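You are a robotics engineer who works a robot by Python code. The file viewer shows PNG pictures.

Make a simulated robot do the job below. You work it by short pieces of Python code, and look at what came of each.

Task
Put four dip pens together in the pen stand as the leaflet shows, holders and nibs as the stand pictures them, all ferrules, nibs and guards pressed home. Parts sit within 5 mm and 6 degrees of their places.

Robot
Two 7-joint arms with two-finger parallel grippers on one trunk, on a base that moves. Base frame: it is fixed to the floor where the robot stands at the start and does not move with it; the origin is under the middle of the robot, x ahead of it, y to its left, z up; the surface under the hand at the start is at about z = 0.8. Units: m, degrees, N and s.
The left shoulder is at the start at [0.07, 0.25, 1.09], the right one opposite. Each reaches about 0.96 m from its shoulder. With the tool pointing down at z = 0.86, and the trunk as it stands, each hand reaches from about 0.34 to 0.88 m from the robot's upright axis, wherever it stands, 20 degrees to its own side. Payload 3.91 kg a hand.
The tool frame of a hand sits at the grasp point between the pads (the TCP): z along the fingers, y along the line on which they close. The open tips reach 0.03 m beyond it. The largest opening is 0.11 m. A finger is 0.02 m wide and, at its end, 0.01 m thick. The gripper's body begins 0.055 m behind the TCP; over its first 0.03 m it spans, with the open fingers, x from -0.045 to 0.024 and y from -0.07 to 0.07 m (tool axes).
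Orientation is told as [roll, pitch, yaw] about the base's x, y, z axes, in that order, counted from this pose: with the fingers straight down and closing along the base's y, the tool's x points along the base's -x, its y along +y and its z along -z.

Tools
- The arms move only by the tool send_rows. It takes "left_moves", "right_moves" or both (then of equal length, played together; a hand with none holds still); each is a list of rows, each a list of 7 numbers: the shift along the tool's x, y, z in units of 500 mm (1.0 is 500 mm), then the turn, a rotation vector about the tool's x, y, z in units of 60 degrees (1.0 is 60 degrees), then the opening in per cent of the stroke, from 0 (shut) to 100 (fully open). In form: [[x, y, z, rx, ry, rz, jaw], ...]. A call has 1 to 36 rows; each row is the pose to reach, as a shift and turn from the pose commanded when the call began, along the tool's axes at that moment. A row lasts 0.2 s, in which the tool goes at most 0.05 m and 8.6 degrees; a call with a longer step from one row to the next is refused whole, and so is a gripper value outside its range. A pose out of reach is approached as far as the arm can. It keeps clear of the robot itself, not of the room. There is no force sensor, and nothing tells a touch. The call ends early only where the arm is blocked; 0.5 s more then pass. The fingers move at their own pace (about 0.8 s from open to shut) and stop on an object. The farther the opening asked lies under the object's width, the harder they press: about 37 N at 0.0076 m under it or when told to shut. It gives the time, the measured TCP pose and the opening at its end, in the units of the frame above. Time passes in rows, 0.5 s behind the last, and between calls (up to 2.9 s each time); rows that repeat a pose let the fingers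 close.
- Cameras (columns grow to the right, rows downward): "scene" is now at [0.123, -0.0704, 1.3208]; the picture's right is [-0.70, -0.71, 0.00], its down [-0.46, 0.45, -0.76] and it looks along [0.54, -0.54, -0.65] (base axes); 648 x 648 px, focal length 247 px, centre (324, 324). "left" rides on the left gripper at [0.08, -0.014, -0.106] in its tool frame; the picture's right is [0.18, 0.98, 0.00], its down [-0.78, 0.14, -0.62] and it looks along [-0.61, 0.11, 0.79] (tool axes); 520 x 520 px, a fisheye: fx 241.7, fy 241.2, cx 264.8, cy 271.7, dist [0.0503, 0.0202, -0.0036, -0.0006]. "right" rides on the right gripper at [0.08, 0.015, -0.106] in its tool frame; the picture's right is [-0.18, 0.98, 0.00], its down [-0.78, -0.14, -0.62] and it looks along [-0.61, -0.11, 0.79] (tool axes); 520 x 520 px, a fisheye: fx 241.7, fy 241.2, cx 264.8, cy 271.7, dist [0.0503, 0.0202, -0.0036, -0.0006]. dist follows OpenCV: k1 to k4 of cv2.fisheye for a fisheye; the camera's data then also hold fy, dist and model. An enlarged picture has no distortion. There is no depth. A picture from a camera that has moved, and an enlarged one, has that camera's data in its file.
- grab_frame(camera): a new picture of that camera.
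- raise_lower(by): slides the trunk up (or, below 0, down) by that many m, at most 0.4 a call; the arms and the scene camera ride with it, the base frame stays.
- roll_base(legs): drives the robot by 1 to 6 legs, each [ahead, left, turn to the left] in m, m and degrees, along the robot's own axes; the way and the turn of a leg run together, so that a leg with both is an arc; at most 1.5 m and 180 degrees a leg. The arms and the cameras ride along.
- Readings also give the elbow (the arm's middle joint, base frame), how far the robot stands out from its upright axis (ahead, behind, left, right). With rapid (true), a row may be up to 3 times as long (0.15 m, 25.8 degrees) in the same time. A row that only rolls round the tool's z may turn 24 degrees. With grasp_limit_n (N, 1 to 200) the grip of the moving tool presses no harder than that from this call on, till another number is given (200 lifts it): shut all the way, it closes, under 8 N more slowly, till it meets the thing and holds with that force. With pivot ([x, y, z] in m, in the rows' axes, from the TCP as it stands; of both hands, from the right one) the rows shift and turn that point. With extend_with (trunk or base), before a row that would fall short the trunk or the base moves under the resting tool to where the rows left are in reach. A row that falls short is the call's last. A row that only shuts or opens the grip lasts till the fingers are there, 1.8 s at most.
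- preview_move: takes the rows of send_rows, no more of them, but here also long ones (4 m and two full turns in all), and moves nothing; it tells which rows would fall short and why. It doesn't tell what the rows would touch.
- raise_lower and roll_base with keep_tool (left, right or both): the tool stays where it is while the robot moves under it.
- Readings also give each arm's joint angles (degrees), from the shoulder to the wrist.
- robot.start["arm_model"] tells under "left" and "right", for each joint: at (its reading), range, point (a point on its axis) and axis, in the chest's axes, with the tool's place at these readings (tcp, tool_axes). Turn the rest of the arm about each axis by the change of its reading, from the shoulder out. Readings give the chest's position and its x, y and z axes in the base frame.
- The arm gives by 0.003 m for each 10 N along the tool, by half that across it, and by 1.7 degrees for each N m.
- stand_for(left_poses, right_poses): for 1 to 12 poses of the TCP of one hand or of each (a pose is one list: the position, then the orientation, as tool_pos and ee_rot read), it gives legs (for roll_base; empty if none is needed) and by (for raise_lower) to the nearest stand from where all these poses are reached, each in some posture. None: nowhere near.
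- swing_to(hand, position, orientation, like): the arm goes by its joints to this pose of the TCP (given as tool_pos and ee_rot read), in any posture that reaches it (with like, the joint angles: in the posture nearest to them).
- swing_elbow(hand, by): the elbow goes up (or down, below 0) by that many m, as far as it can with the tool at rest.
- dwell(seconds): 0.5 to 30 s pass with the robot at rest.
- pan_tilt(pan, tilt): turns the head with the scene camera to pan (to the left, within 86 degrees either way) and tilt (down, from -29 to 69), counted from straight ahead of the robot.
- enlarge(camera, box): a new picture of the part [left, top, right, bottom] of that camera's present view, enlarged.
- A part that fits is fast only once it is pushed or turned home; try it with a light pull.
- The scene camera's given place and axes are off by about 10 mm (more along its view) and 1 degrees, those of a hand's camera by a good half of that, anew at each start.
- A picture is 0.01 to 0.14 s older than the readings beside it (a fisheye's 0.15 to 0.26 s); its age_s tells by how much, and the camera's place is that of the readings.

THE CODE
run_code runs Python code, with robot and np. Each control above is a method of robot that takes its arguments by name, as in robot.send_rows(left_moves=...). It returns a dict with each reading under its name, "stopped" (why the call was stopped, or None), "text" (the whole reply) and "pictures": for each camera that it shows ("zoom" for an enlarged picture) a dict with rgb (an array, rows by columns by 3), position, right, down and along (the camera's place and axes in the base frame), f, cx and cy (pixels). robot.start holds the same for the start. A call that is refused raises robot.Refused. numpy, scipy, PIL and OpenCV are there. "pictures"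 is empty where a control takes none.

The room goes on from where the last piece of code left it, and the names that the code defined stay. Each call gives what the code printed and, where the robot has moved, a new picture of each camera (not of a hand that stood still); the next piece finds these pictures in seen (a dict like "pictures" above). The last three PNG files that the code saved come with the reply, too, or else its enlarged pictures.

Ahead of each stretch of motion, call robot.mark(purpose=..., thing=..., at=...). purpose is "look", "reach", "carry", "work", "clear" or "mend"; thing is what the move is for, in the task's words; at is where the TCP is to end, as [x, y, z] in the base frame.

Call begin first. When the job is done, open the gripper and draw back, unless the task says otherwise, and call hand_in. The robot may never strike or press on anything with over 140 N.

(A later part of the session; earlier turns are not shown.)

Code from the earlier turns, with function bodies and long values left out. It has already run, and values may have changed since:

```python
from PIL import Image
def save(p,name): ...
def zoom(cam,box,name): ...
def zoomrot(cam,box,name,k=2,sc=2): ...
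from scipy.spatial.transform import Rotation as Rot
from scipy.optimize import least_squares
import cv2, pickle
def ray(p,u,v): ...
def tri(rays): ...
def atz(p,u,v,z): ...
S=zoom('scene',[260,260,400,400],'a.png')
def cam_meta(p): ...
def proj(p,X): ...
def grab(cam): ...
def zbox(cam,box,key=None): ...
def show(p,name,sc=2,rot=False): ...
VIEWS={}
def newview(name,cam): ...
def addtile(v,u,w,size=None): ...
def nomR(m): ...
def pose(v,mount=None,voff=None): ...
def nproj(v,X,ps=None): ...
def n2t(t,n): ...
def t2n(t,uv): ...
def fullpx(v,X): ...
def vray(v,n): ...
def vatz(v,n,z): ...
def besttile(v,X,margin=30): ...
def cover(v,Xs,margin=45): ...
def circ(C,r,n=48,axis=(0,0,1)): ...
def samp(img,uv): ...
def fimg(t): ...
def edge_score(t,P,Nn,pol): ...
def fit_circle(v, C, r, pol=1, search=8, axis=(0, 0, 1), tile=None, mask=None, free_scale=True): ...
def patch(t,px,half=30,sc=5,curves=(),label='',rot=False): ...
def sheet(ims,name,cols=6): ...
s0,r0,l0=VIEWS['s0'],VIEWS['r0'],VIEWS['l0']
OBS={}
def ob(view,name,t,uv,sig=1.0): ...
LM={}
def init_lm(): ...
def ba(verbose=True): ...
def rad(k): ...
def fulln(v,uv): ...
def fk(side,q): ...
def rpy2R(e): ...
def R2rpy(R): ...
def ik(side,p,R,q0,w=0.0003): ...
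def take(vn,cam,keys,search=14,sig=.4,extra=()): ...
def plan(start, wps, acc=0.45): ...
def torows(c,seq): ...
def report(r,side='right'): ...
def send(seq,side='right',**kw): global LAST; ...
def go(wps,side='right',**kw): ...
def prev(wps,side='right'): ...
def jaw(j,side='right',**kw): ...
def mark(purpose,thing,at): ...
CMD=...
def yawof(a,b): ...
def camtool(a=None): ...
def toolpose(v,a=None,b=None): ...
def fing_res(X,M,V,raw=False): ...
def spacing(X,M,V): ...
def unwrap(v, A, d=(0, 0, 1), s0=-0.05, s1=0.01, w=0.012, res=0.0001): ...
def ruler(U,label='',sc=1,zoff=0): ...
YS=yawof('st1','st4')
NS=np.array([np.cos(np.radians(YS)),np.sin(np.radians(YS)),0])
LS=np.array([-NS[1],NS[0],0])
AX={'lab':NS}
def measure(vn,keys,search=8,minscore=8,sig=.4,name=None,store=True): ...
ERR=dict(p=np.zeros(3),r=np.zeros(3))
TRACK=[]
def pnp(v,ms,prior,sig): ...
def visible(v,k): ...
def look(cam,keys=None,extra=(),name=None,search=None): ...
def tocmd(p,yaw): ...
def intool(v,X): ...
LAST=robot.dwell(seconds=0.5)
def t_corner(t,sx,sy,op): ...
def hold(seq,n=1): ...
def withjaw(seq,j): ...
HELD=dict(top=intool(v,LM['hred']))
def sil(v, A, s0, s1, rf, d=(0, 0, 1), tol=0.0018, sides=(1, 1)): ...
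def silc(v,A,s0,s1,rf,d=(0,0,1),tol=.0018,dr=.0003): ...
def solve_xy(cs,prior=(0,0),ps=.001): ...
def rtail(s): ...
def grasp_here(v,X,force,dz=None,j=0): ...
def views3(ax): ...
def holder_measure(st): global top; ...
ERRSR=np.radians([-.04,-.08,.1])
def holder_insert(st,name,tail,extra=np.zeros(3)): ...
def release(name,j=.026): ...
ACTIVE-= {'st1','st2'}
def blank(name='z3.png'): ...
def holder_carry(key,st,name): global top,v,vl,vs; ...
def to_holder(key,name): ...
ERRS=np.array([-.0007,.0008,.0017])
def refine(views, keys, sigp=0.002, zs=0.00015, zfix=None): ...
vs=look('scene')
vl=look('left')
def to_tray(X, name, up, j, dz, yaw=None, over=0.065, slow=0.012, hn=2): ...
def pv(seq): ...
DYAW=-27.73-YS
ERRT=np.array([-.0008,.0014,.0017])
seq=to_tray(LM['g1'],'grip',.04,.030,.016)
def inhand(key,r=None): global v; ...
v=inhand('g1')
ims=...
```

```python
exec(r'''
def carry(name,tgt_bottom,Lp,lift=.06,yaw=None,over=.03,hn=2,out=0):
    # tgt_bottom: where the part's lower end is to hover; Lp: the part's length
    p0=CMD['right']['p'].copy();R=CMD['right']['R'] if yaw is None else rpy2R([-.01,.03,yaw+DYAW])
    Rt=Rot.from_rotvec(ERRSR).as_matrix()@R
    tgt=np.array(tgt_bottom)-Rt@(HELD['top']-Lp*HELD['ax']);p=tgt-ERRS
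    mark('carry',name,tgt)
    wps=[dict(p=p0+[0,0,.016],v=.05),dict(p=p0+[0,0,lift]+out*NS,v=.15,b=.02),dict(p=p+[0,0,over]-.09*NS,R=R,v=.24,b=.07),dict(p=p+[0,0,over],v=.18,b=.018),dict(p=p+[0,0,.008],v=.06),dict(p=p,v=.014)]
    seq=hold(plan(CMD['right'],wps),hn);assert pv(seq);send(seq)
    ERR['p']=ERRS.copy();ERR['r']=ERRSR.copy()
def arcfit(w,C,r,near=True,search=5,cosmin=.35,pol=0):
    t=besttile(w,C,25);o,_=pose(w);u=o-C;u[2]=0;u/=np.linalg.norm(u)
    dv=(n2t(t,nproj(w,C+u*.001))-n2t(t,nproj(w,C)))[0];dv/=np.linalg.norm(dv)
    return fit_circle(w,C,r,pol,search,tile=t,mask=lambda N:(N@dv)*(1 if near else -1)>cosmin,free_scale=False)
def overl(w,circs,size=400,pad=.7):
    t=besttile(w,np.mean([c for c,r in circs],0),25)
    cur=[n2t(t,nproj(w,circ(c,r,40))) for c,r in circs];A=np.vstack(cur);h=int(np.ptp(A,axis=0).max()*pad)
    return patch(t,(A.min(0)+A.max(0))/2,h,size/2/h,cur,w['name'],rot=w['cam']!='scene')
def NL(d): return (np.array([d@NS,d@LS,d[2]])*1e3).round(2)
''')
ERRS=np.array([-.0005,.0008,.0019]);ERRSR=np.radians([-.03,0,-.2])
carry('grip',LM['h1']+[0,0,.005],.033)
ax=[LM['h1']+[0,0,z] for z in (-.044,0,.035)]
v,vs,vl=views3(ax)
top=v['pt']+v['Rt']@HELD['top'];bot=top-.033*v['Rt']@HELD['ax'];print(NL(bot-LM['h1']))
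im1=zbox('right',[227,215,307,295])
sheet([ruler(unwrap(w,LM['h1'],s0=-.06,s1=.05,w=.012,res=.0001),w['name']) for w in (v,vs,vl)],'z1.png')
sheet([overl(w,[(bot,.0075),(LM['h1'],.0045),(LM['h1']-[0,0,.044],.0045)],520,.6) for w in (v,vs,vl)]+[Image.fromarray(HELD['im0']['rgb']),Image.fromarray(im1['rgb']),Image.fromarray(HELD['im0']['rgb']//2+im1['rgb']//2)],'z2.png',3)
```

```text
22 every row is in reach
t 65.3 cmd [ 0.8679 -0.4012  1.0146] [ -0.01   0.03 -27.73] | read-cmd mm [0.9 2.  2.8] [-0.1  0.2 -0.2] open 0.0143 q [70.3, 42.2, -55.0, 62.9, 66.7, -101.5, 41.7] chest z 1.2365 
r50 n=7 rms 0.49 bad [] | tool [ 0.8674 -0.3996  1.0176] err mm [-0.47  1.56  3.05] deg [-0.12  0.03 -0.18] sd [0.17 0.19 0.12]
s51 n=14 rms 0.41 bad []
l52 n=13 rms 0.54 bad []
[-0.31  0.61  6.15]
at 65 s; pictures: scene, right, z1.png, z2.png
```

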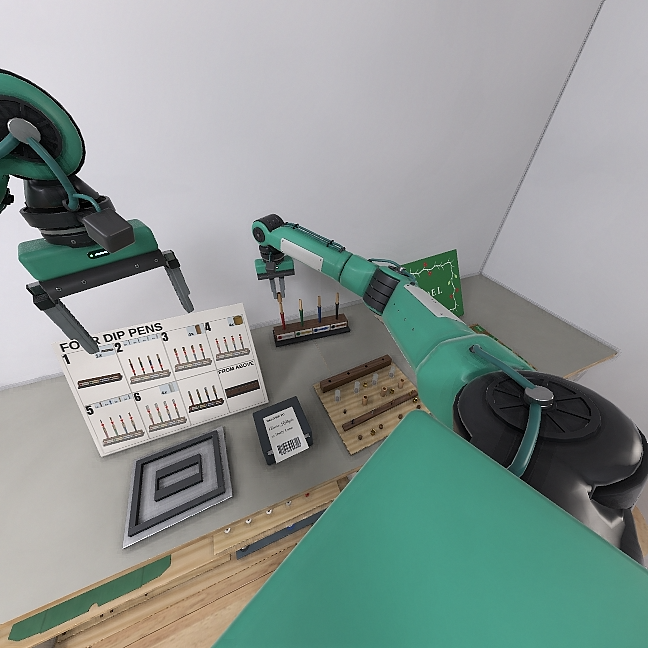

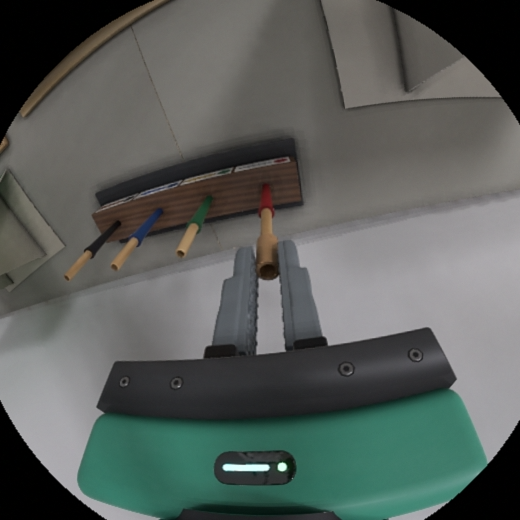

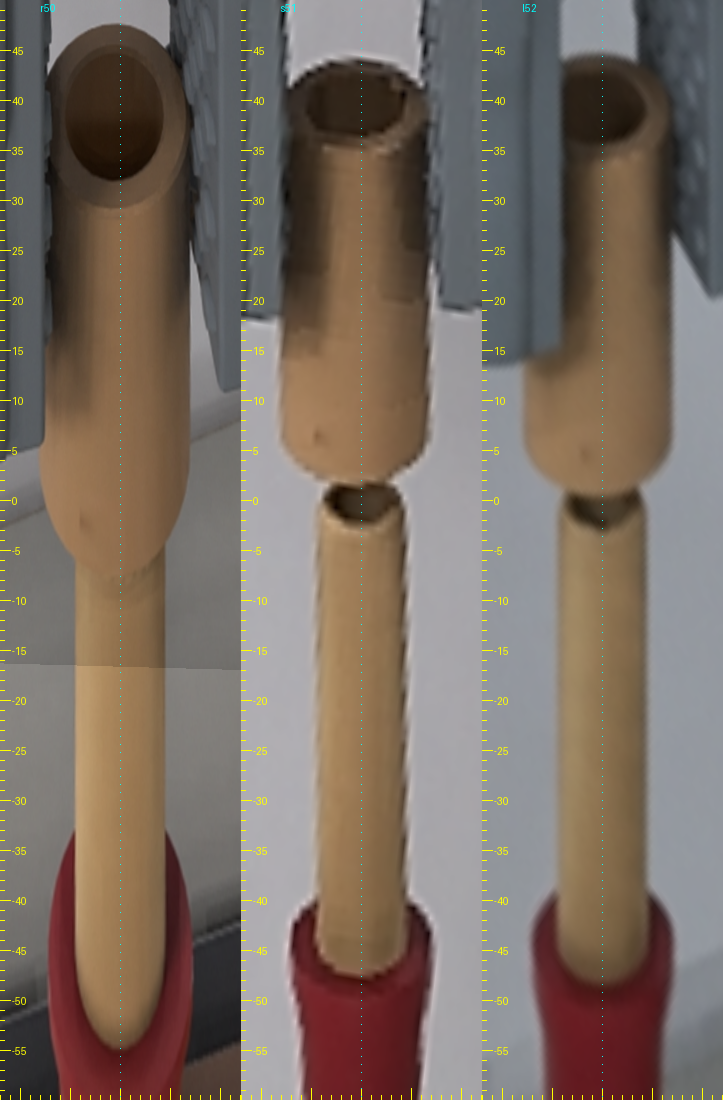

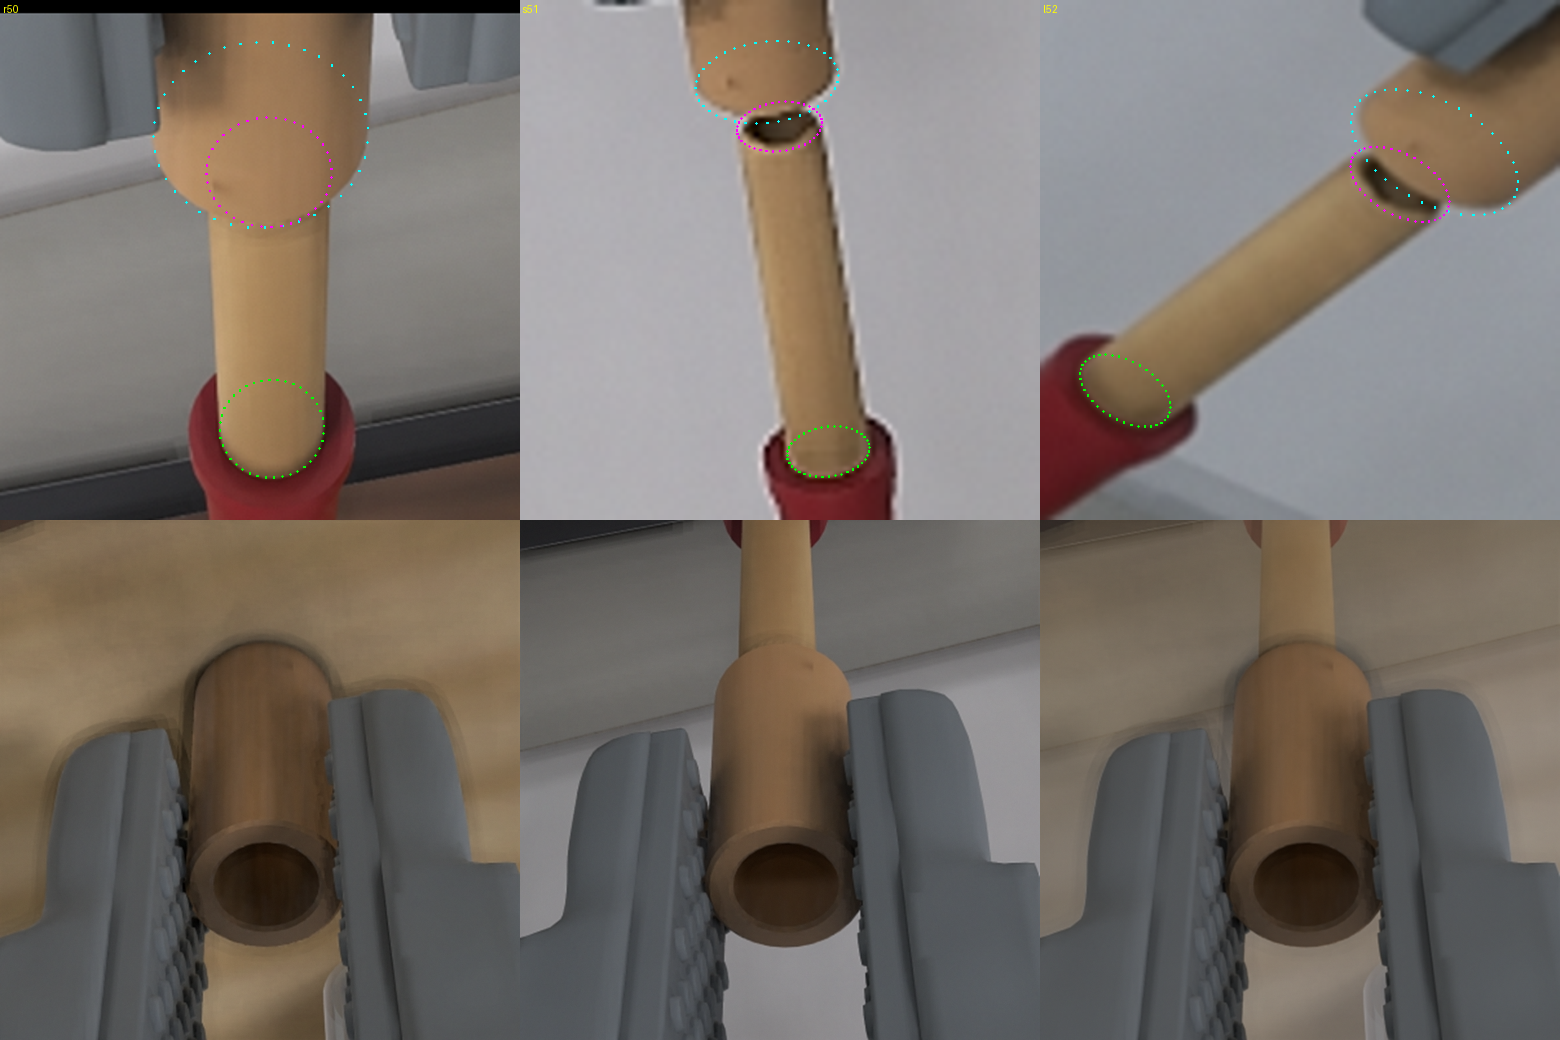

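```python
exec(r'''
def wtri(items):
    A=np.zeros((3,3));b=np.zeros(3)
    for w,n,sg in items:
        o,d=vray(w,n);M=(np.eye(3)-np.outer(d,d))/sg**2;A+=M;b+=M@o
    return np.linalg.solve(A,b),np.sqrt(np.diag(np.linalg.inv(A)))
def check_top(top,r):
    it=[]
    for w,sg in ((v,.00004),(vs,.00012)):
        m=fit_circle(w,top,r,1,6,free_scale=False);it.append((w,m['n'],sg))
    X,sd=wtri(it);print('top by stereo - predicted',NL(X-top));return X
def lat(A,s0,s1,r,views=None,tol=.0015):
    out=[]
    for w in views or (v,vs,vl):
        c,dr,e,sc=silc(w,A,s0,s1,lambda s:0*s+r,tol=tol);out.append((c,e,{'r':.00008,'s':.0001,'l':.00013}[w['name'][0]]));print('   ',w['name'],'c %.2f dr %.2f sc %.0f'%(c*1e3,dr*1e3,sc),end='')
    x,res,sd=solve_xy(out,ps=.0004);print(' -> NL',NL(np.r_[x,0])[:2]);return np.r_[x,0]
''')
check_top(top,.0049)
lat(bot,.001,.004,.0075);lat(LM['h1'],-.02,-.012,.0045)
```

```text
top by stereo - predicted [-2.22  0.31  3.04]
    r50 c 0.27 dr -0.28 sc 28    s51 c -0.10 dr -0.05 sc 69    l52 c -0.01 dr -0.04 sc 54 -> NL [-0.1  -0.08]
    r50 c -0.02 dr -0.01 sc 22    s51 c -0.00 dr 0.02 sc 71    l52 c -0.04 dr 0.01 sc 48 -> NL [0.04 0.01]
at 65 s; pictures: none, as the robot has not moved
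```

```python
ims=[]
for w in (v,vs,vl):
    for C,r,near in ((top,.0049,True),(top,.0075,False),(bot,.0075,True),(LM['h1']-[0,0,.044],.0045,True)):
        m=arcfit(w,C,r,near,search=4 if w is not v else 7);o,d=vray(w,m['n']);
        e=np.cross(C-o,[0,0,1]);e/=np.linalg.norm(e);nrm=np.cross([0,0,1],e);X=o+d*((C-o)@nrm)/(d@nrm)
        lab='%s r%.1f up %.2f lat %.2f\nres %.2f slope %.2f'%(w['name'],r*1e3,(X-C)[2]*1e3,(X-C)@e*1e3,m['res'],-d[2]/np.hypot(*d[:2]))
        h=int(np.ptp(m['P'],axis=0).max()*.75);ims.append(patch(m['tile'],m['px'],h,150/h,[m['P']],lab,rot=w['cam']!='scene'))
sheet(ims,'z1.png',4)
```

```text
at 65 s; pictures: z1.png
```

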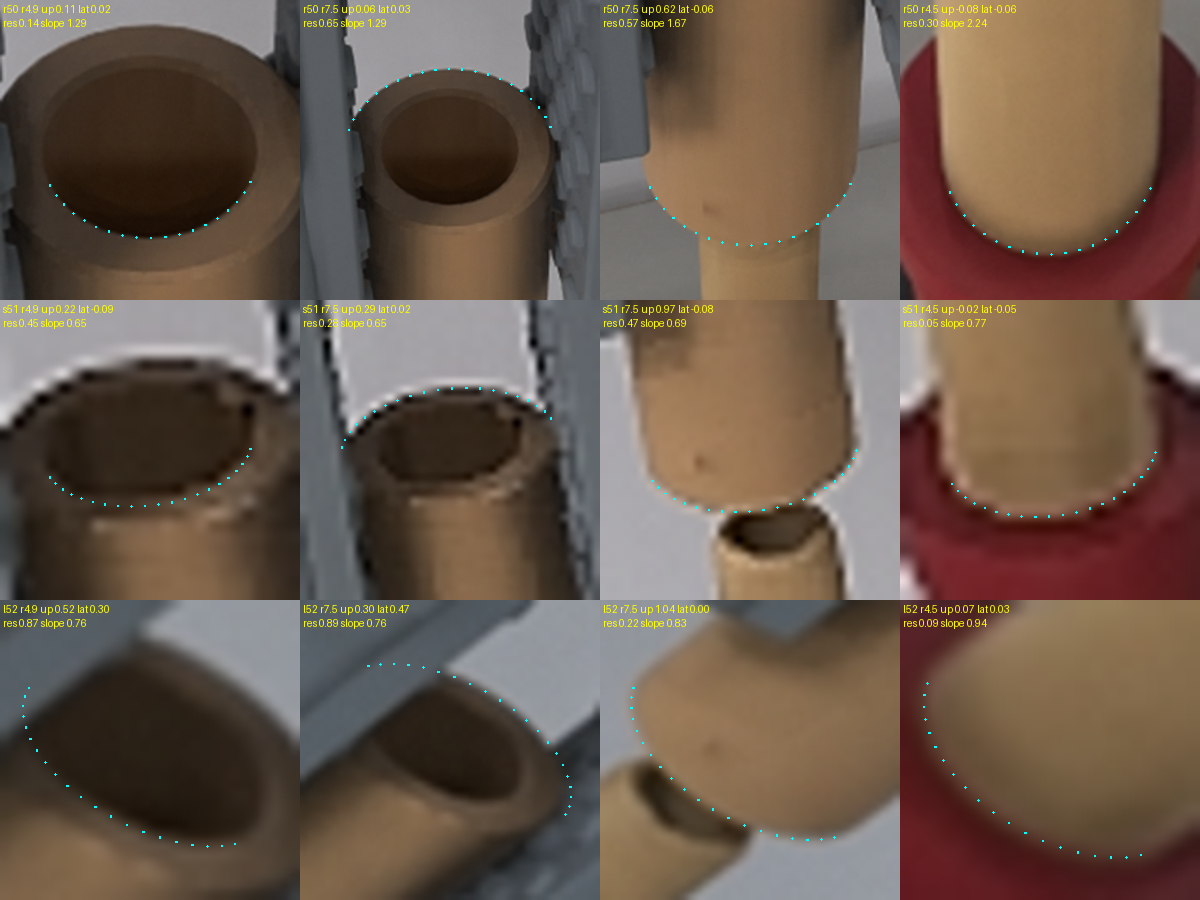

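```python
exec(r'''
def arcs(C,r,near=True,views=None,pol=0,cosmin=.35,search=(7,4,4),ps=.001):
    # where a rim really is, from its near (or far) arc in the three views
    A=[];b=[];ims=[]
    for w,sr in zip(views or (v,vs,vl),search):
        m=arcfit(w,C,r,near,search=sr,pol=pol,cosmin=cosmin);o,d=vray(w,m['n'])
        e=np.cross(C-o,[0,0,1]);e/=np.linalg.norm(e);nrm=np.cross([0,0,1],e);X=o+d*((C-o)@nrm)/(d@nrm)
        sg={'r':.00006,'s':.0001,'l':.00014}[w['name'][0]]*max(1,m['res']/.5);M=(np.eye(3)-np.outer(d,d))/sg;A.append(M);b.append(M@(X-C))
        lab='%s r%.1f up %.2f lat %.2f\nres %.2f'%(w['name'],r*1e3,(X-C)[2]*1e3,(X-C)@e*1e3,m['res'])
        h=max(18,int(np.ptp(m['P'],axis=0).max()*.8));ims.append(patch(m['tile'],m['px'],h,150/h,[m['P']],lab,rot=w['cam']!='scene'))
    A=np.vstack(A+[np.eye(3)/ps]);b=np.concatenate(b+[np.zeros(3)]);x=np.linalg.lstsq(A,b,rcond=None)[0]
    print('   arc r%.1f shift NLz'%(r*1e3),NL(x),'chi',round(np.linalg.norm(A@x-b),1));return x,ims
def insert(name,d,depth,v_in=.012,v_mid=.04,enter=.004,last=.004,hn=1):
    # d: from the part's lower end to the mouth; depth: how far in
    c=CMD['right']['p']+d;mark('carry',name,c+ERR['p']-[0,0,depth])
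    wps=[dict(p=c+[0,0,.0015],v=.012),dict(p=c-[0,0,min(enter,depth)],v=v_in)]
    if depth>enter+last:wps.append(dict(p=c-[0,0,depth-last],v=v_mid))
    if depth>enter:wps.append(dict(p=c-[0,0,depth],v=.012))
    send(hold(plan(CMD['right'],wps),hn))
''')
x,_=arcs(bot+[0,0,.0008],.0075);bot2=bot+x;HELD['top']=intool(v,top+x);print(NL(bot2-LM['h1']))
insert('grip',LM['h1']-bot2,.0443)
ACTIVE.discard('h1')
v,vs,vl=views3(ax)
top=v['pt']+v['Rt']@HELD['top'];print('top',NL(top-LM['h1']))
sheet([ruler(unwrap(w,LM['h1'],s0=-.07,s1=.015,w=.012,res=.0001),w['name']) for w in (v,vs,vl)],'z1.png')
```

```text
arc r7.5 shift NLz [-0.3   0.11  0.41] chi 0.8
[-0.61  0.72  6.55]
t 67.9 cmd [ 0.8681 -0.4021  0.9637] [ -0.01   0.03 -27.73] | read-cmd mm [1.2 1.5 2.9] [-0.1  0.2 -0.2] open 0.0142 q [66.6, 41.8, -56.3, 61.2, 66.2, -96.3, 40.8] chest z 1.2388 
r53 n=7 rms 0.77 bad [] | tool [ 0.8684 -0.4019  0.9664] err mm [0.24 0.2  2.71] deg [-0.07  0.07 -0.22] sd [0.12 0.12 0.1 ]
s54 n=13 rms 0.60 bad []
l55 n=14 rms 0.56 bad []
top [  1.25  -0.79 -11.64]
at 68 s; pictures: scene, right, z1.png
```

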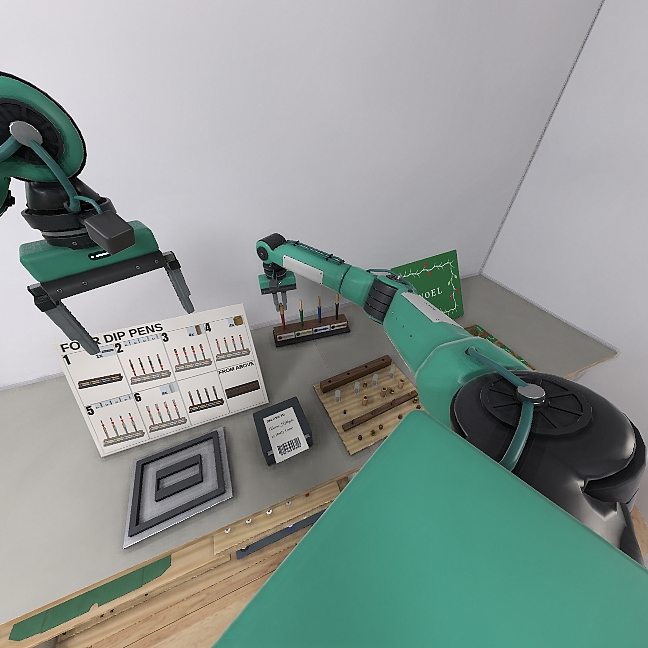

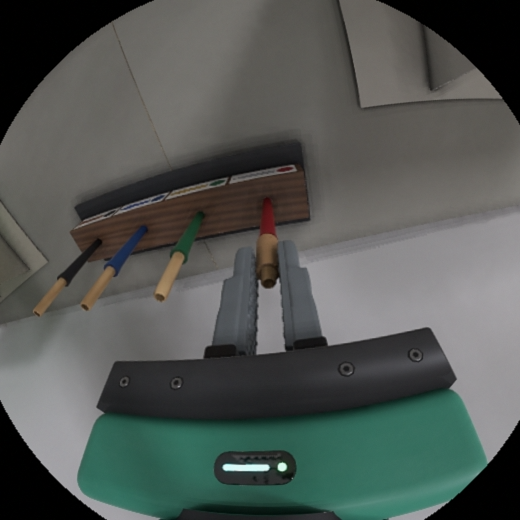

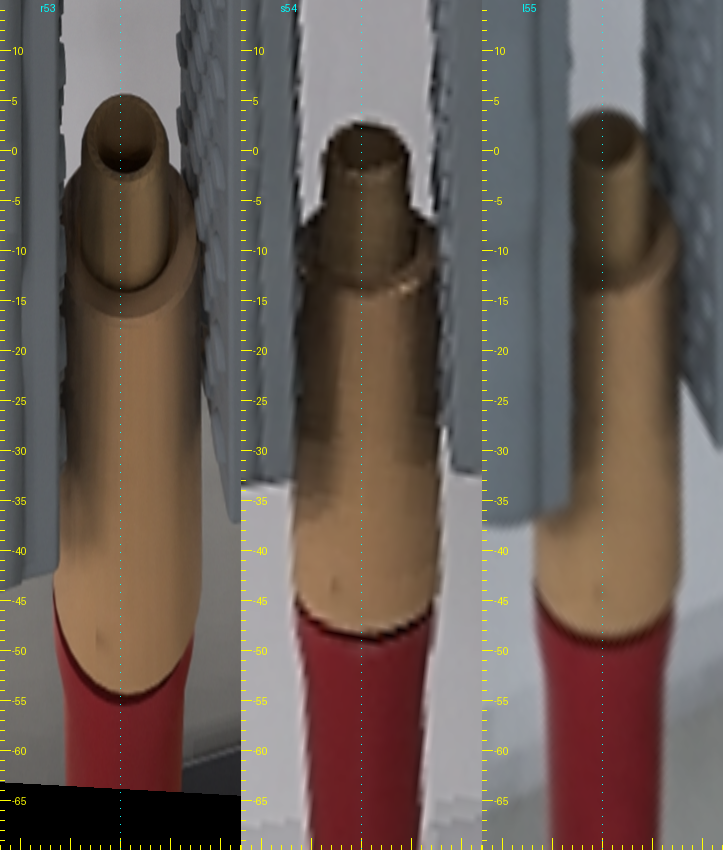

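```python
o0,R0s=pose(VIEWS['s17'])
for w in VIEWS.values():
    if w['cam']=='scene' and 'ms' in w:
        o,R=pose(w);rv=Rot.from_matrix(R@R0s.T).as_rotvec();pp=np.array([.83,-.46,1.0]);dd=(o-o0)+np.cross(rv,pp-o)
        print(w['name'],w['read']['t'],((o-o0)*1e3).round(2),np.degrees(rv).round(3),'at stand',(dd*1e3).round(2),w['read']['chest position'],w['read']['robot x, y, heading'])
for vn,c,e,r in TRACK:
    w=VIEWS[vn];print(vn,w['read']['t'],c,((w['pt']-c)*1e3).round(2),'meta',((w['meta0']['position']-w['meta']['position'])*1e3).round(1),'read',((w['read']['right_tool_pos']-c)*1e3).round(1))
```

```text
s17 15.5 [0. 0. 0.] [0. 0. 0.] at stand [0. 0. 0.] [0.1476, 0.0376, 1.2404] [0.1478, 0.0412, -0.2]
s20 17.6 [0.27 0.22 0.35] [-0.001  0.027 -0.018] at stand [-0.08  0.03  0.1 ] [0.1476, 0.0377, 1.2404] [0.1478, 0.0412, -0.2]
s23 21.7 [ 0.04  0.17 -1.15] [ 0.046  0.071 -0.08 ] at stand [-1.12 -0.25 -2.18] [0.1475, 0.0397, 1.2376] [0.1478, 0.0412, -0.2]
s27 27.0 [ 0.51  0.06 -1.33] [ 0.031  0.056 -0.04 ] at stand [-0.23 -0.09 -2.11] [0.1486, 0.0391, 1.2382] [0.1478, 0.0412, -0.2]
s30 27.9 [ 0.53  0.09 -1.43] [ 0.023  0.058 -0.038] at stand [-0.21 -0.1  -2.16] [0.1486, 0.0391, 1.2382] [0.1478, 0.0412, -0.2]
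s36 39.8 [ 0.33  0.19 -0.79] [-0.022  0.039 -0.036] at stand [-0.25 -0.34 -1.01] [0.1476, 0.0373, 1.2386] [0.1478, 0.0412, -0.2]
s42 51.5 [ 0.14 -0.5  -2.47] [ 0.042  0.035 -0.046] at stand [-0.48 -0.61 -3.13] [0.1478, 0.0376, 1.2369] [0.1478, 0.0412, -0.2]
s46 54.5 [ 0.12  0.03 -2.71] [-0.004  0.039 -0.04 ] at stand [-0.48 -0.38 -3.06] [0.1478, 0.0376, 1.2368] [0.1478, 0.0412, -0.2]
s51 65.3 [ 0.38  0.1  -2.86] [ 0.011  0.038 -0.018] at stand [-0.06  0.01 -3.31] [0.147, 0.0387, 1.2365] [0.1478, 0.0412, -0.2]
s54 67.9 [ 0.19  0.33 -2.07] [-0.035  0.009 -0.011] at stand [ 0.03 -0.05 -1.9 ] [0.1481, 0.0386, 1.2388] [0.1478, 0.0412, -0.2]
r11 7.9 [ 0.546  -0.4799  1.0223] [-0.56  0.03  0.86] meta [1.1 0.5 1.5] read [0.1 0.9 1.8]
r12 9.6 [ 0.5484 -0.4816  0.9532] [-0.7   1.38  2.68] meta [-0.6  2.3  2.5] read [0.9 1.7 1.2]
r13 9.6 [ 0.5484 -0.4816  0.9532] [-0.7   1.37  2.69] meta [-0.6  2.3  2.5] read [0.9 1.7 1.2]
r14 10.1 [ 0.5484 -0.4816  0.9532] [-0.24  1.16  2.37] meta [-0.6  2.3  2.3] read [0.9 1.7 1. ]
r15 11.6 [ 0.5481 -0.4827  0.9532] [-0.25  1.32  2.06] meta [-0.4  1.8  1.9] read [1.6 1.7 0.8]
r16 15.5 [ 0.8682 -0.402   1.0038] [0.12 1.25 2.11] meta [-0.2  1.6  2.4] read [1.5 1.5 2.4]
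r19 17.6 [ 0.8678 -0.402   0.9589] [-0.66  0.98  3.42] meta [-1.9  1.9  3.4] read [0.4 1.6 2.3]
r22 21.7 [ 0.5887 -0.3591  0.9529] [-1.13  1.95  4.86] meta [-3.2  2.3  2.6] read [1.2 2.7 2.6]
r25 23.1 [ 0.5895 -0.3599  0.9529] [-0.25  1.48  2.77] meta [-0.4  2.6  4. ] read [0.8 1.5 1.7]
r26 27.0 [ 0.8367 -0.4621  0.9966] [-1.21  0.86  2.85] meta [-1.8  0.6  3.7] read [-0.4  1.   1.4]
r29 27.9 [ 0.8386 -0.4622  0.9916] [-0.58  1.02  2.49] meta [-1.7  2.2  3.3] read [1.9 2.6 2.1]
r32 29.8 [ 0.8378 -0.4626  0.9564] [-0.68  1.12  3.42] meta [-2.   1.8  3.8] read [0.2 1.3 2.9]
r33 34.1 [ 0.5278 -0.5448  0.9527] [-0.75  1.61  1.52] meta [-0.6  1.7  1.4] read [1.6 2.4 1.1]
r34 35.5 [ 0.5278 -0.5448  0.9527] [-0.66  1.72  1.79] meta [-0.4  1.6  1.4] read [1.8 2.3 1.1]
r35 39.8 [ 0.805  -0.5219  0.9919] [-0.77  0.77  1.52] meta [-1.   0.7  1.4] read [0.1 0.8 0.8]
r38 41.7 [ 0.805  -0.5216  0.9565] [-1.15  0.42  2.51] meta [-2.1  2.4  2.7] read [-0.3  0.8  1.7]
r39 45.8 [ 0.5687 -0.4212  0.9533] [-0.66  1.96  5.  ] meta [-2.6  2.7  1.4] read [-0.3  2.4  0. ]
r40 47.2 [ 0.5687 -0.4212  0.9533] [-1.25  1.28  1.51] meta [-2.1  2.4  1.6] read [0.1 1.9 0.1]
r41 51.5 [ 0.7734 -0.5823  0.9928] [-0.86  0.95  2.16] meta [-1.4  2.2  2.2] read [-0.1  0.9  1.2]
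r44 53.8 [ 0.7738 -0.5819  0.9563] [ 0.1  -0.01  2.37] meta [-1.   1.8  4. ] read [0.8 1.5 1.7]
r45 54.5 [ 0.7738 -0.5819  0.9563] [-0.12  0.4   1.81] meta [-0.6  1.6  3.7] read [1.1 1.4 1.3]
r48 59.2 [ 0.4988 -0.3298  0.8553] [-1.39  1.91  2.61] meta [-1.2  3.5  3.3] read [-0.5  2.   2.7]
r49 60.8 [ 0.4988 -0.3298  0.8553] [-1.52  2.22  2.36] meta [-1.   3.5  3. ] read [-0.4  2.1  2.2]
r50 65.3 [ 0.8679 -0.4012  1.0146] [-0.47  1.56  3.05] meta [-0.6  3.2  3.8] read [0.9 2.  2.8]
r53 67.9 [ 0.8681 -0.4021  0.9637] [0.24 0.2  2.71] meta [-0.6  2.3  2. ] read [1.2 1.5 2.9]
at 68 s; pictures: none, as the robot has not moved
```

```python
release('grip',.028)
ERRT=np.array([-.0012,.0019,.0022])
seq=to_tray(LM['g2'],'grip',.035,.028,.016)
assert pv(seq);send(seq)
v=look('right');print(intool(v,LM['g2'])*1e3);blank()
```

```text
t 68.6 cmd [ 0.8681 -0.4021  0.9637] [ -0.01   0.03 -27.73] | read-cmd mm [1.5 1.3 2.8] [-0.1  0.3 -0.2] open 0.0281 q [66.7, 41.7, -56.2, 61.0, 66.2, -96.3, 40.7] chest z 1.2388 
20 every row is in reach
t 72.7 cmd [ 0.4789 -0.392   0.8548] [ -0.01   0.03 -27.73] | read-cmd mm [1.2 2.  0.2] [-0.1  0.3 -0.2] open 0.0281 q [26.7, 88.5, -62.2, 128.3, 65.0, -63.9, 73.3] chest z 1.2399 
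r56 n=4 rms 0.29 bad [] | tool [ 0.4784 -0.3904  0.8566] err mm [-0.44  1.61  1.74] deg [-0.01  0.04 -0.19] sd [0.34 0.19 0.33]
[ 0.7952 -0.0883 15.5381]
at 73 s; pictures: scene, right, z3.png
```

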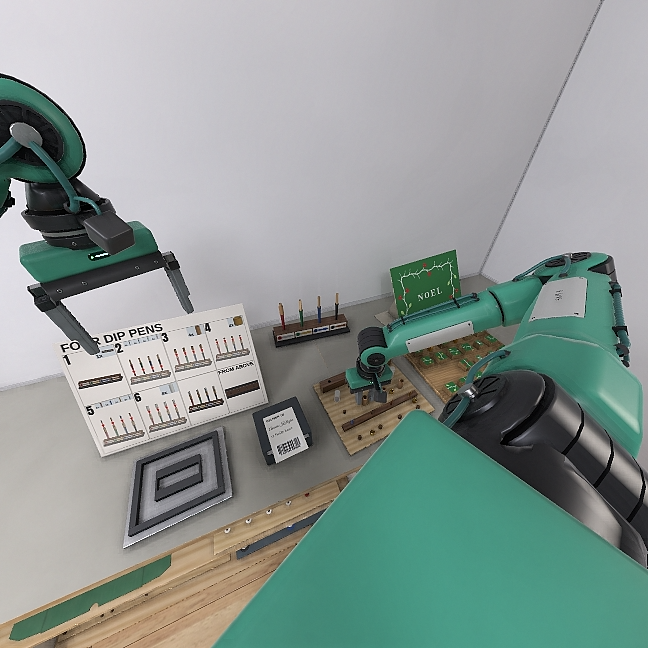

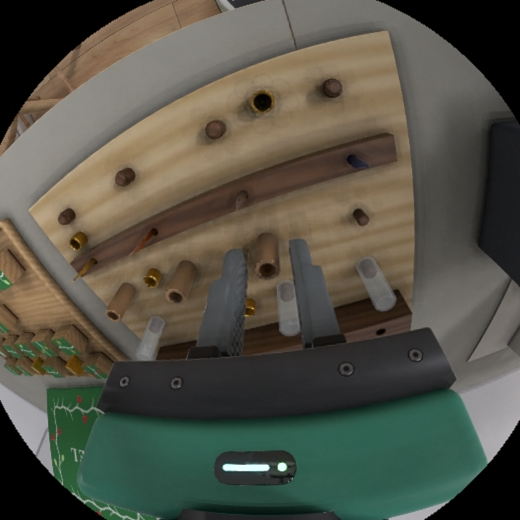

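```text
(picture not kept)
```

```python
ZT=LM['g2'][2]-.033;print(ZT)
for k,a in zip(['p1','p2','p3','p4'],[(226,545),(336,502),(439,461),(535,423)]): LM[k]=vatz(s0,t2n(S,a),ZT+.009)
LM['q1']=np.r_[LM['g1'][:2],ZT+.012]
cover(v,[LM[k] for k in ('p1','p2','p3','p4','q1')],70)
vs=look('scene',extra=[LM[k] for k in ('p1','p2','p3','p4','q1')])
ims=[ruler(unwrap(VIEWS[w],np.r_[LM[k][:2],ZT],s0=-.014,s1=.026,w=.009,res=.0001),w+k) for w,k in (('s0','p1'),('s0','p2'),('s0','p3'),('s0','p4'),('r0','p1'),('r0','p4'),('r56','p1'),('r56','p3'),('r56','p4'),('r56','q1'),(vs['name'],'q1'),(vs['name'],'p1'))]
sheet(ims,'z1.png',6)
```

```text
0.8080411956895862
s57 n=10 rms 0.49 bad []
at 73 s; pictures: z1.png
```

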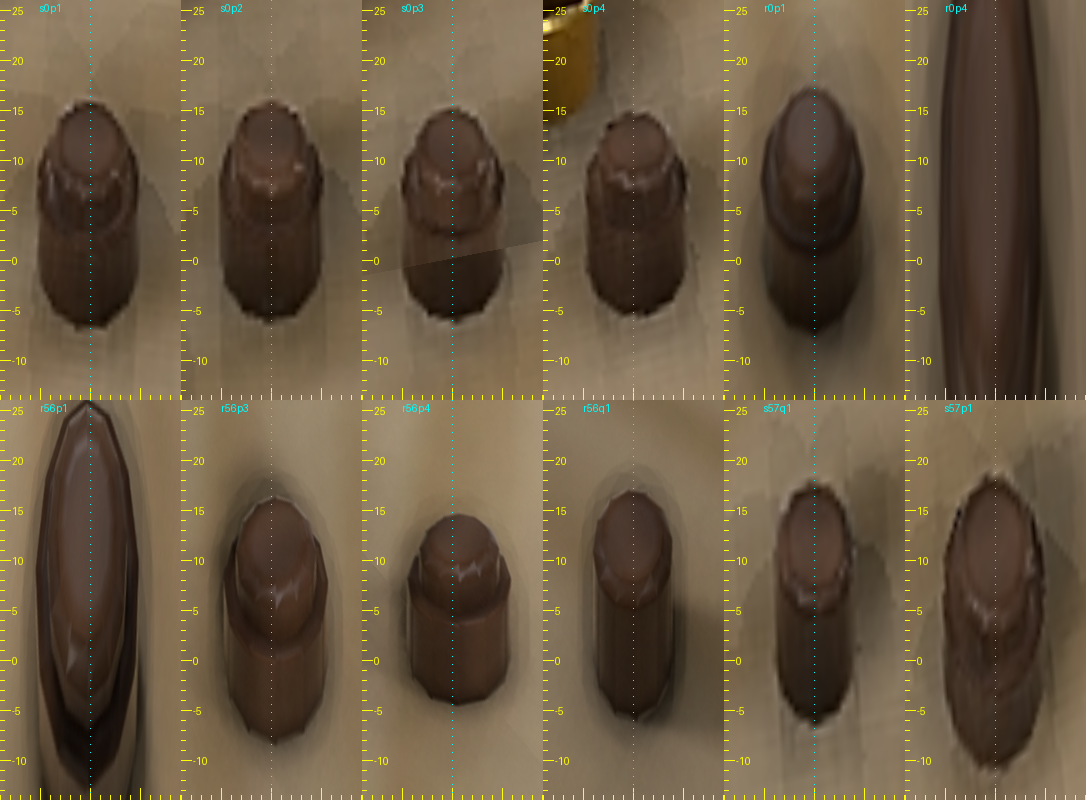

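```python
exec(r'''
PROF={'p':[(-.006,.005),(.002,.005),(.005,.0038),(.006,.003)],'q':[(-.006,.0039),(.005,.0039),(.006,.0031)],'c':[(-.044,.0076),(-.0005,.0076),(0,.007)]}
def fit_hull(v,C,prof,pol=1,search=8,tile=None,mask=None):
    pts=np.vstack([circ(C+[0,0,s],r,48) for s,r in prof])
    t=tile or besttile(v,pts[::6],4)
    if t is None:return None
    Q=n2t(t,nproj(v,pts));c=n2t(t,nproj(v,C))[0];Hh=Q[cv2.convexHull(Q.astype(np.float32),returnPoints=False).ravel()];Hh=np.r_[Hh,Hh[:1]]
    Ls=np.r_[0,np.cumsum(np.linalg.norm(np.diff(Hh,axis=0),axis=1))];u=np.linspace(0,Ls[-1],64,endpoint=False);P=np.c_[np.interp(u,Ls,Hh[:,0]),np.interp(u,Ls,Hh[:,1])]
    T=np.roll(P,-1,0)-np.roll(P,1,0);Nn=np.c_[T[:,1],-T[:,0]];Nn/=np.linalg.norm(Nn,axis=1)[:,None];Nn*=np.sign(((P-P.mean(0))*Nn).sum(1))[:,None]
    if mask is not None:k=mask(Nn);P=P[k];Nn=Nn[k]
    g=np.arange(-search,search+.1,1.);G=np.stack(np.meshgrid(g,g),-1).reshape(-1,2)
    sc=edge_score(t,P[None]+G[:,None],Nn[None],pol);sc=(np.sign(sc)*np.sqrt(np.abs(sc))).mean(1);sh=G[sc.argmax()];s=0
    for it in range(3):
        Qq=P+sh+s*Nn;d=np.arange(-2.5,2.51,.1);E=edge_score(t,Qq[:,None]+d[None,:,None]*Nn[:,None],Nn[:,None],pol)
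        E2=np.clip(E-0.6*E.max(1,keepdims=True),0,None)+1e-9;e=(E2*d).sum(1)/E2.sum(1);w=np.sqrt(np.clip(E.max(1),0,15)/15);A=np.c_[Nn,np.ones(len(P))]
        x=least_squares(lambda x:np.r_[(A@x-e)*w,x[2]*.01],np.zeros(3),loss='soft_l1',f_scale=.3).x;sh=sh+x[:2];s+=x[2]
    res=np.sqrt(np.average((A@x-e)**2,weights=w**2+1e-9));mm=np.linalg.norm(C-pose(v)[0])/t['f']
    return dict(n=t2n(t,c+sh),r=prof[0][1]+s*mm,res=res,score=float(sc.max()**2),tile=t,px=c+sh,P=P+sh+s*Nn,shift=sh)
def measure(vn,keys,search=8,minscore=8,sig=.4,name=None,store=True):
    v=VIEWS[vn];ims=[];out={}
    for k in keys:
        g=k.rstrip('0123456789')
        if g in PROF: m=fit_hull(v,LM[k],PROF[g],1 if g!='c' else 0,search);r0=PROF[g][0][1];lim=1.
        else: m=fit_circle(v,LM[k],rad(k),1,search,axis=AX.get(g,(0,0,1)));r0=rad(k);lim=.7
        if m is None:continue
        ok=m['score']>minscore and abs(m['r']/r0-1)<.08 and m['res']<lim
        if ok:
            out[k]=m
            if store:OBS[(vn,k)]=(m['n'],np.hypot(sig,m['res'])/m['tile']['f'])
        elif store:OBS.pop((vn,k),None)
        h=max(20,int(np.ptp(m['P'],axis=0).max()*.8))
        ims.append(patch(m['tile'],m['px'],h,80/h,[m['P']],'%s %s %s r%.2f\ns%.0f e%.2f'%(vn,k,'' if ok else 'BAD',m['r']*1e3,m['score'],m['res'])))
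    if name:sheet(ims,name,8)
    return out,ims
def retri(keys,vns,search=8,z=None):
    ims=[];got={k:[] for k in keys}
    for vn in vns:
        w=VIEWS[vn];ms,im=measure(vn,keys,search,store=False);ims+=im
        for k,m in ms.items():got[k].append((w,m['n'],np.hypot(.00005,np.hypot(.3,m['res'])*np.linalg.norm(LM[k]-pose(w)[0])/m['tile']['f'])))
    for k in keys:
        if len(got[k])>1:
            X,sd=wtri(got[k]);print(k,X,(sd*1e3).round(2),'shift',((X-LM[k])*1e3).round(2),[(w['name'],round(np.linalg.norm(np.cross(X-vray(w,n)[0],vray(w,n)[1]))*1e3,2)) for w,n,s in got[k]]);LM[k]=X
    return ims
''')
for k in ('p1','p2','p3','p4','q1'):LM[k][2]=ZT+.006
PK=['p1','p2','p3','p4']
ims=retri(PK,['s0','s1','r0','r1','r2','l0','r48','r49'])
sheet(ims,'z1.png',8)
```

```text
p1 [ 0.422  -0.3034  0.8143] [0.13 0.12 0.24] shift [-0.12  0.31  0.3 ] [('s0', np.float64(0.04)), ('s1', np.float64(0.01)), ('r0', np.float64(0.04)), ('r1', np.float64(0.01)), ('r2', np.float64(0.08)), ('l0', np.float64(0.09))]
p2 [ 0.4016 -0.3651  0.8143] [0.08 0.12 0.2 ] shift [-0.09  0.08  0.28] [('s0', np.float64(0.09)), ('s1', np.float64(0.08)), ('r0', np.float64(0.18)), ('r1', np.float64(0.09)), ('r2', np.float64(0.08)), ('l0', np.float64(0.28)), ('r48', np.float64(0.07)), ('r49', np.float64(0.06))]
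p3 [ 0.3814 -0.4269  0.8143] [0.09 0.16 0.18] shift [-0.32  0.33  0.29] [('s0', np.float64(0.08)), ('s1', np.float64(0.15)), ('r0', np.float64(0.19)), ('r1', np.float64(0.16)), ('l0', np.float64(0.11)), ('r48', np.float64(0.06)), ('r49', np.float64(0.09))]
p4 [ 0.3611 -0.4886  0.8144] [0.1  0.15 0.17] shift [-0.51  0.36  0.34] [('s0', np.float64(0.02)), ('s1', np.float64(0.21)), ('r0', np.float64(0.29)), ('r1', np.float64(0.46)), ('r2', np.float64(0.23)), ('l0', np.float64(0.19)), ('r48', np.float64(0.08)), ('r49', np.float64(0.12))]
at 73 s; pictures: z1.png
```

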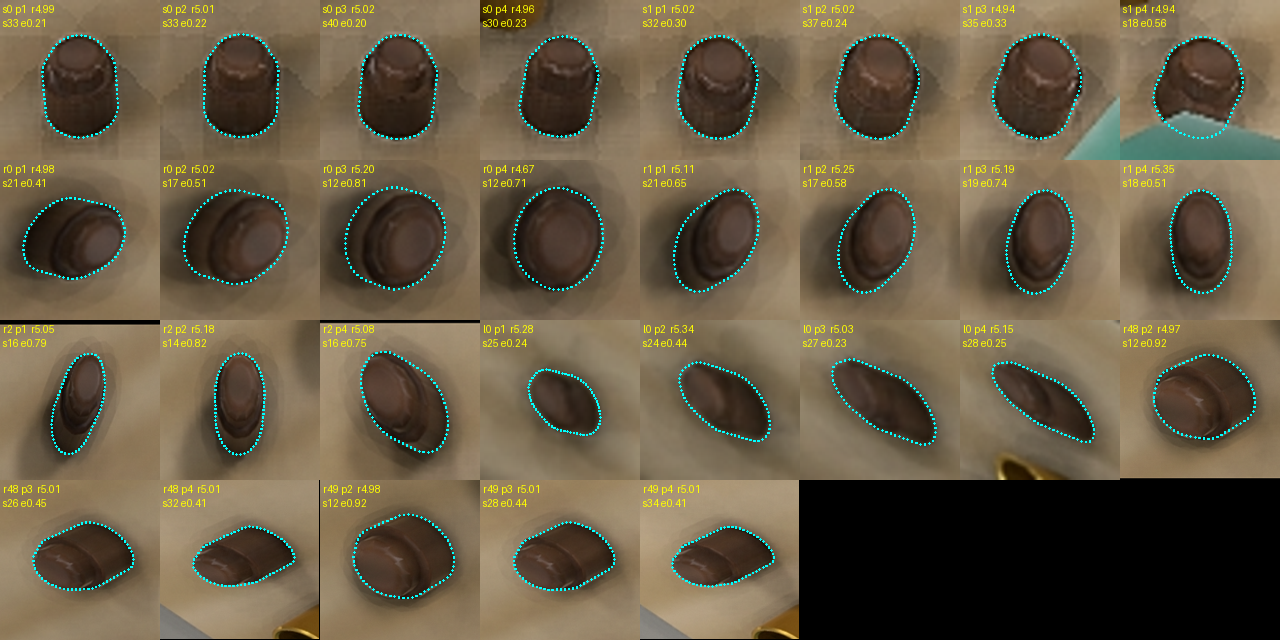

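```python
for i in (1,2,3,4):LM['q%d'%i]=np.r_[LM['g%d'%i][:2],.8143]
ACTIVE|=set(PK)|{'q1'}
exec(r'''
def grip_hover(i):
    global v,vs,vl,top,bot,tg
    k='h%d'%i;ACTIVE.discard(k);ax=[LM[k]+[0,0,z] for z in (-.044,0,.035)]
    v,vs,vl=views3(ax)
    top=v['pt']+v['Rt']@HELD['top'];bot=top-.033*v['Rt']@HELD['ax'];print('predicted',NL(bot-LM[k]))
    x,im1=arcs(bot+[0,0,.0008],.0075);bot=bot+x;HELD['top']=intool(v,top+x)
    y,im2=arcs(LM[k]-[0,0,.044],.0045,search=(14,6,6),ps=.002);tg=LM[k]+np.r_[y[:2]*1.6,0]
    z=lat(tg,-.022,-.014,.0045)
    print('bottom-target',NL(bot-tg));sheet(im1+im2,'z2.png',3)
    sheet([ruler(unwrap(w,tg,s0=-.03,s1=.025,w=.012,res=.0001),w['name']) for w in (v,vs,vl)],'z1.png')
''')
jaw(0,grasp_limit_n=12)
v=inhand('g2');ACTIVE.add('q2')
ERRS=np.array([-.0004,.0011,.0026])
carry('grip',LM['h2']+[0,0,.003],.033)
grip_hover(2)
```

```text
t 74.1 cmd [ 0.4789 -0.392   0.8548] [ -0.01   0.03 -27.73] | read-cmd mm [1.  2.5 0.4] [-0.1  0.2 -0.2] open 0.0142 q [26.7, 88.5, -62.2, 128.4, 64.9, -63.9, 73.3] chest z 1.2399 
r58 n=6 rms 0.34 bad [] | tool [ 0.4785 -0.3903  0.8572] err mm [-0.36  1.69  2.35] deg [-0.06  0.01 -0.22] sd [0.32 0.2  0.25]
moved mm [ 0.54 -0.17  0.  ] in hand [ 0.28 -0.08 16.15] r 4.91 res 0.4
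22 every row is in reach
t 78.6 cmd [ 0.8369 -0.4622  1.0115] [ -0.01   0.03 -27.73] | read-cmd mm [-0.3  2.1  1.6] [-0.1  0.3 -0.2] open 0.0142 q [67.6, 49.1, -53.4, 65.5, 68.4, -100.8, 37.5] chest z 1.2378 
r59 n=6 rms 0.50 bad [] | tool [ 0.8368 -0.4614  1.0132] err mm [-0.17  0.83  1.76] deg [-0.12  0.17 -0.18] sd [0.17 0.27 0.09]
s60 n=18 rms 0.55 bad []
l61 n=11 rms 0.57 bad []
predicted [ 0.24 -0.27  2.16]
   arc r7.5 shift NLz [-0.71  0.14  1.06] chi 1.7
   arc r4.5 shift NLz [0.12 0.06 0.13] chi 1.4
    r59 c 0.02 dr 0.01 sc 14    s60 c 0.16 dr -0.02 sc 50    l61 c 0.27 dr 0.04 sc 41 -> NL [-0.29 -0.04]
bottom-target [-0.67 -0.22  3.22]
at 79 s; pictures: scene, right, z2.png, z1.png
```

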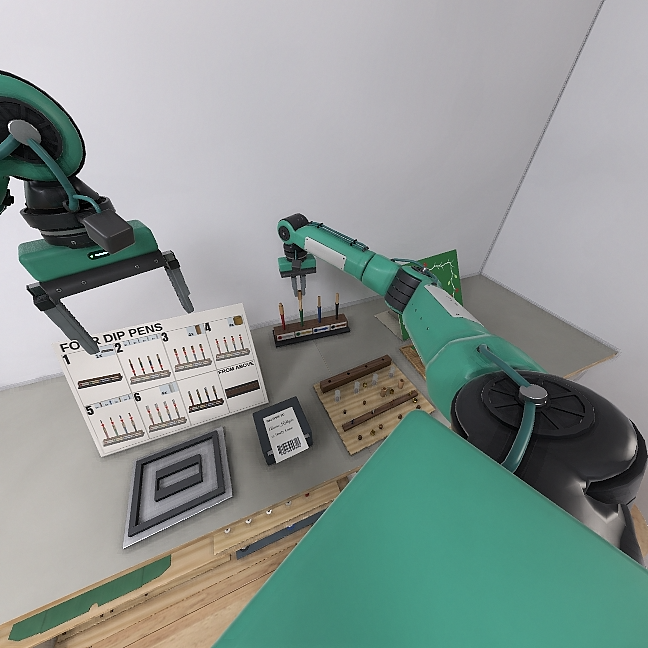

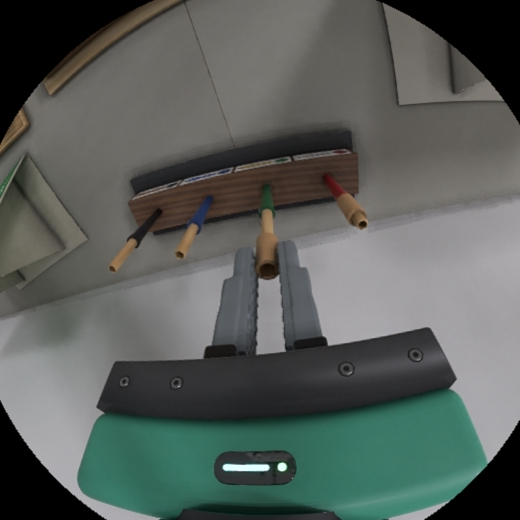

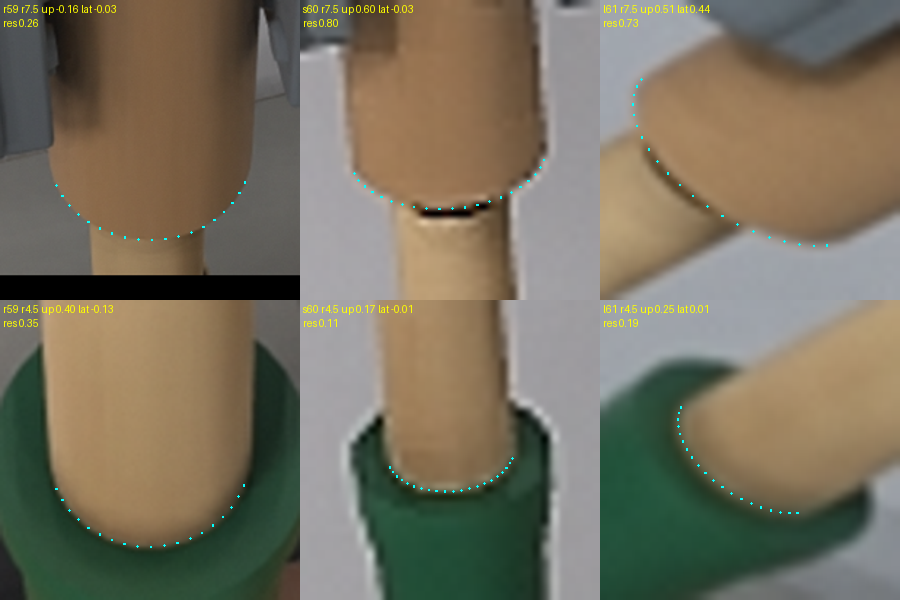

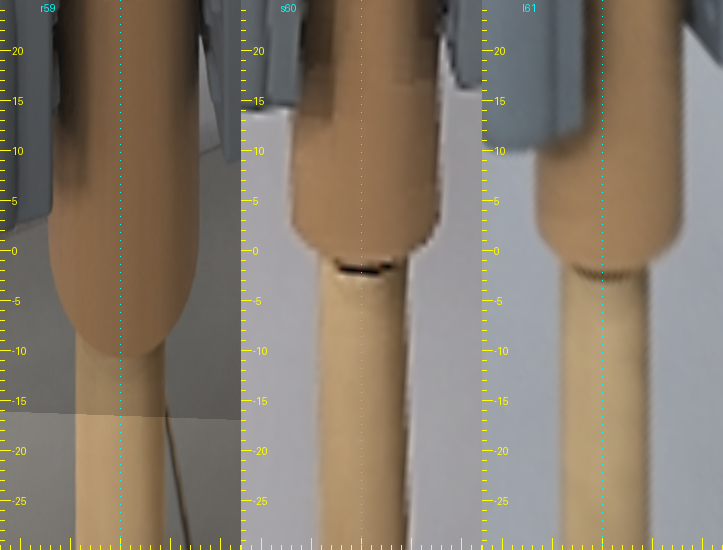

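```python
exec(r'''
def grip_on(i,tg):
    global v,vs,vl
    insert('grip',tg-bot,.0438)
    k='h%d'%i;v,vs,vl=views3([LM[k]+[0,0,z] for z in (-.044,0)])
    print('top',NL(v['pt']+v['Rt']@HELD['top']-LM[k]))
    sheet([ruler(unwrap(w,LM[k],s0=-.065,s1=.01,w=.012,res=.00015),w['name']) for w in (v,vs,vl)],'z1.png')
''')
grip_on(2,tg-.00015*NS)
```

```text
t 81.0 cmd [ 0.8375 -0.4623  0.9645] [ -0.01   0.03 -27.73] | read-cmd mm [1.2 1.3 1.4] [-0.1  0.3 -0.2] open 0.0141 q [63.8, 48.3, -53.5, 64.0, 67.4, -96.4, 36.7] chest z 1.2378 
r62 n=6 rms 0.51 bad [] | tool [ 0.8371 -0.4617  0.9669] err mm [-0.36  0.63  2.46] deg [-0.05  0.14 -0.16] sd [0.13 0.2  0.08]
s63 n=18 rms 0.45 bad []
l64 n=11 rms 0.42 bad []
top [  0.03  -0.08 -10.09]
at 81 s; pictures: scene, right, z1.png
```

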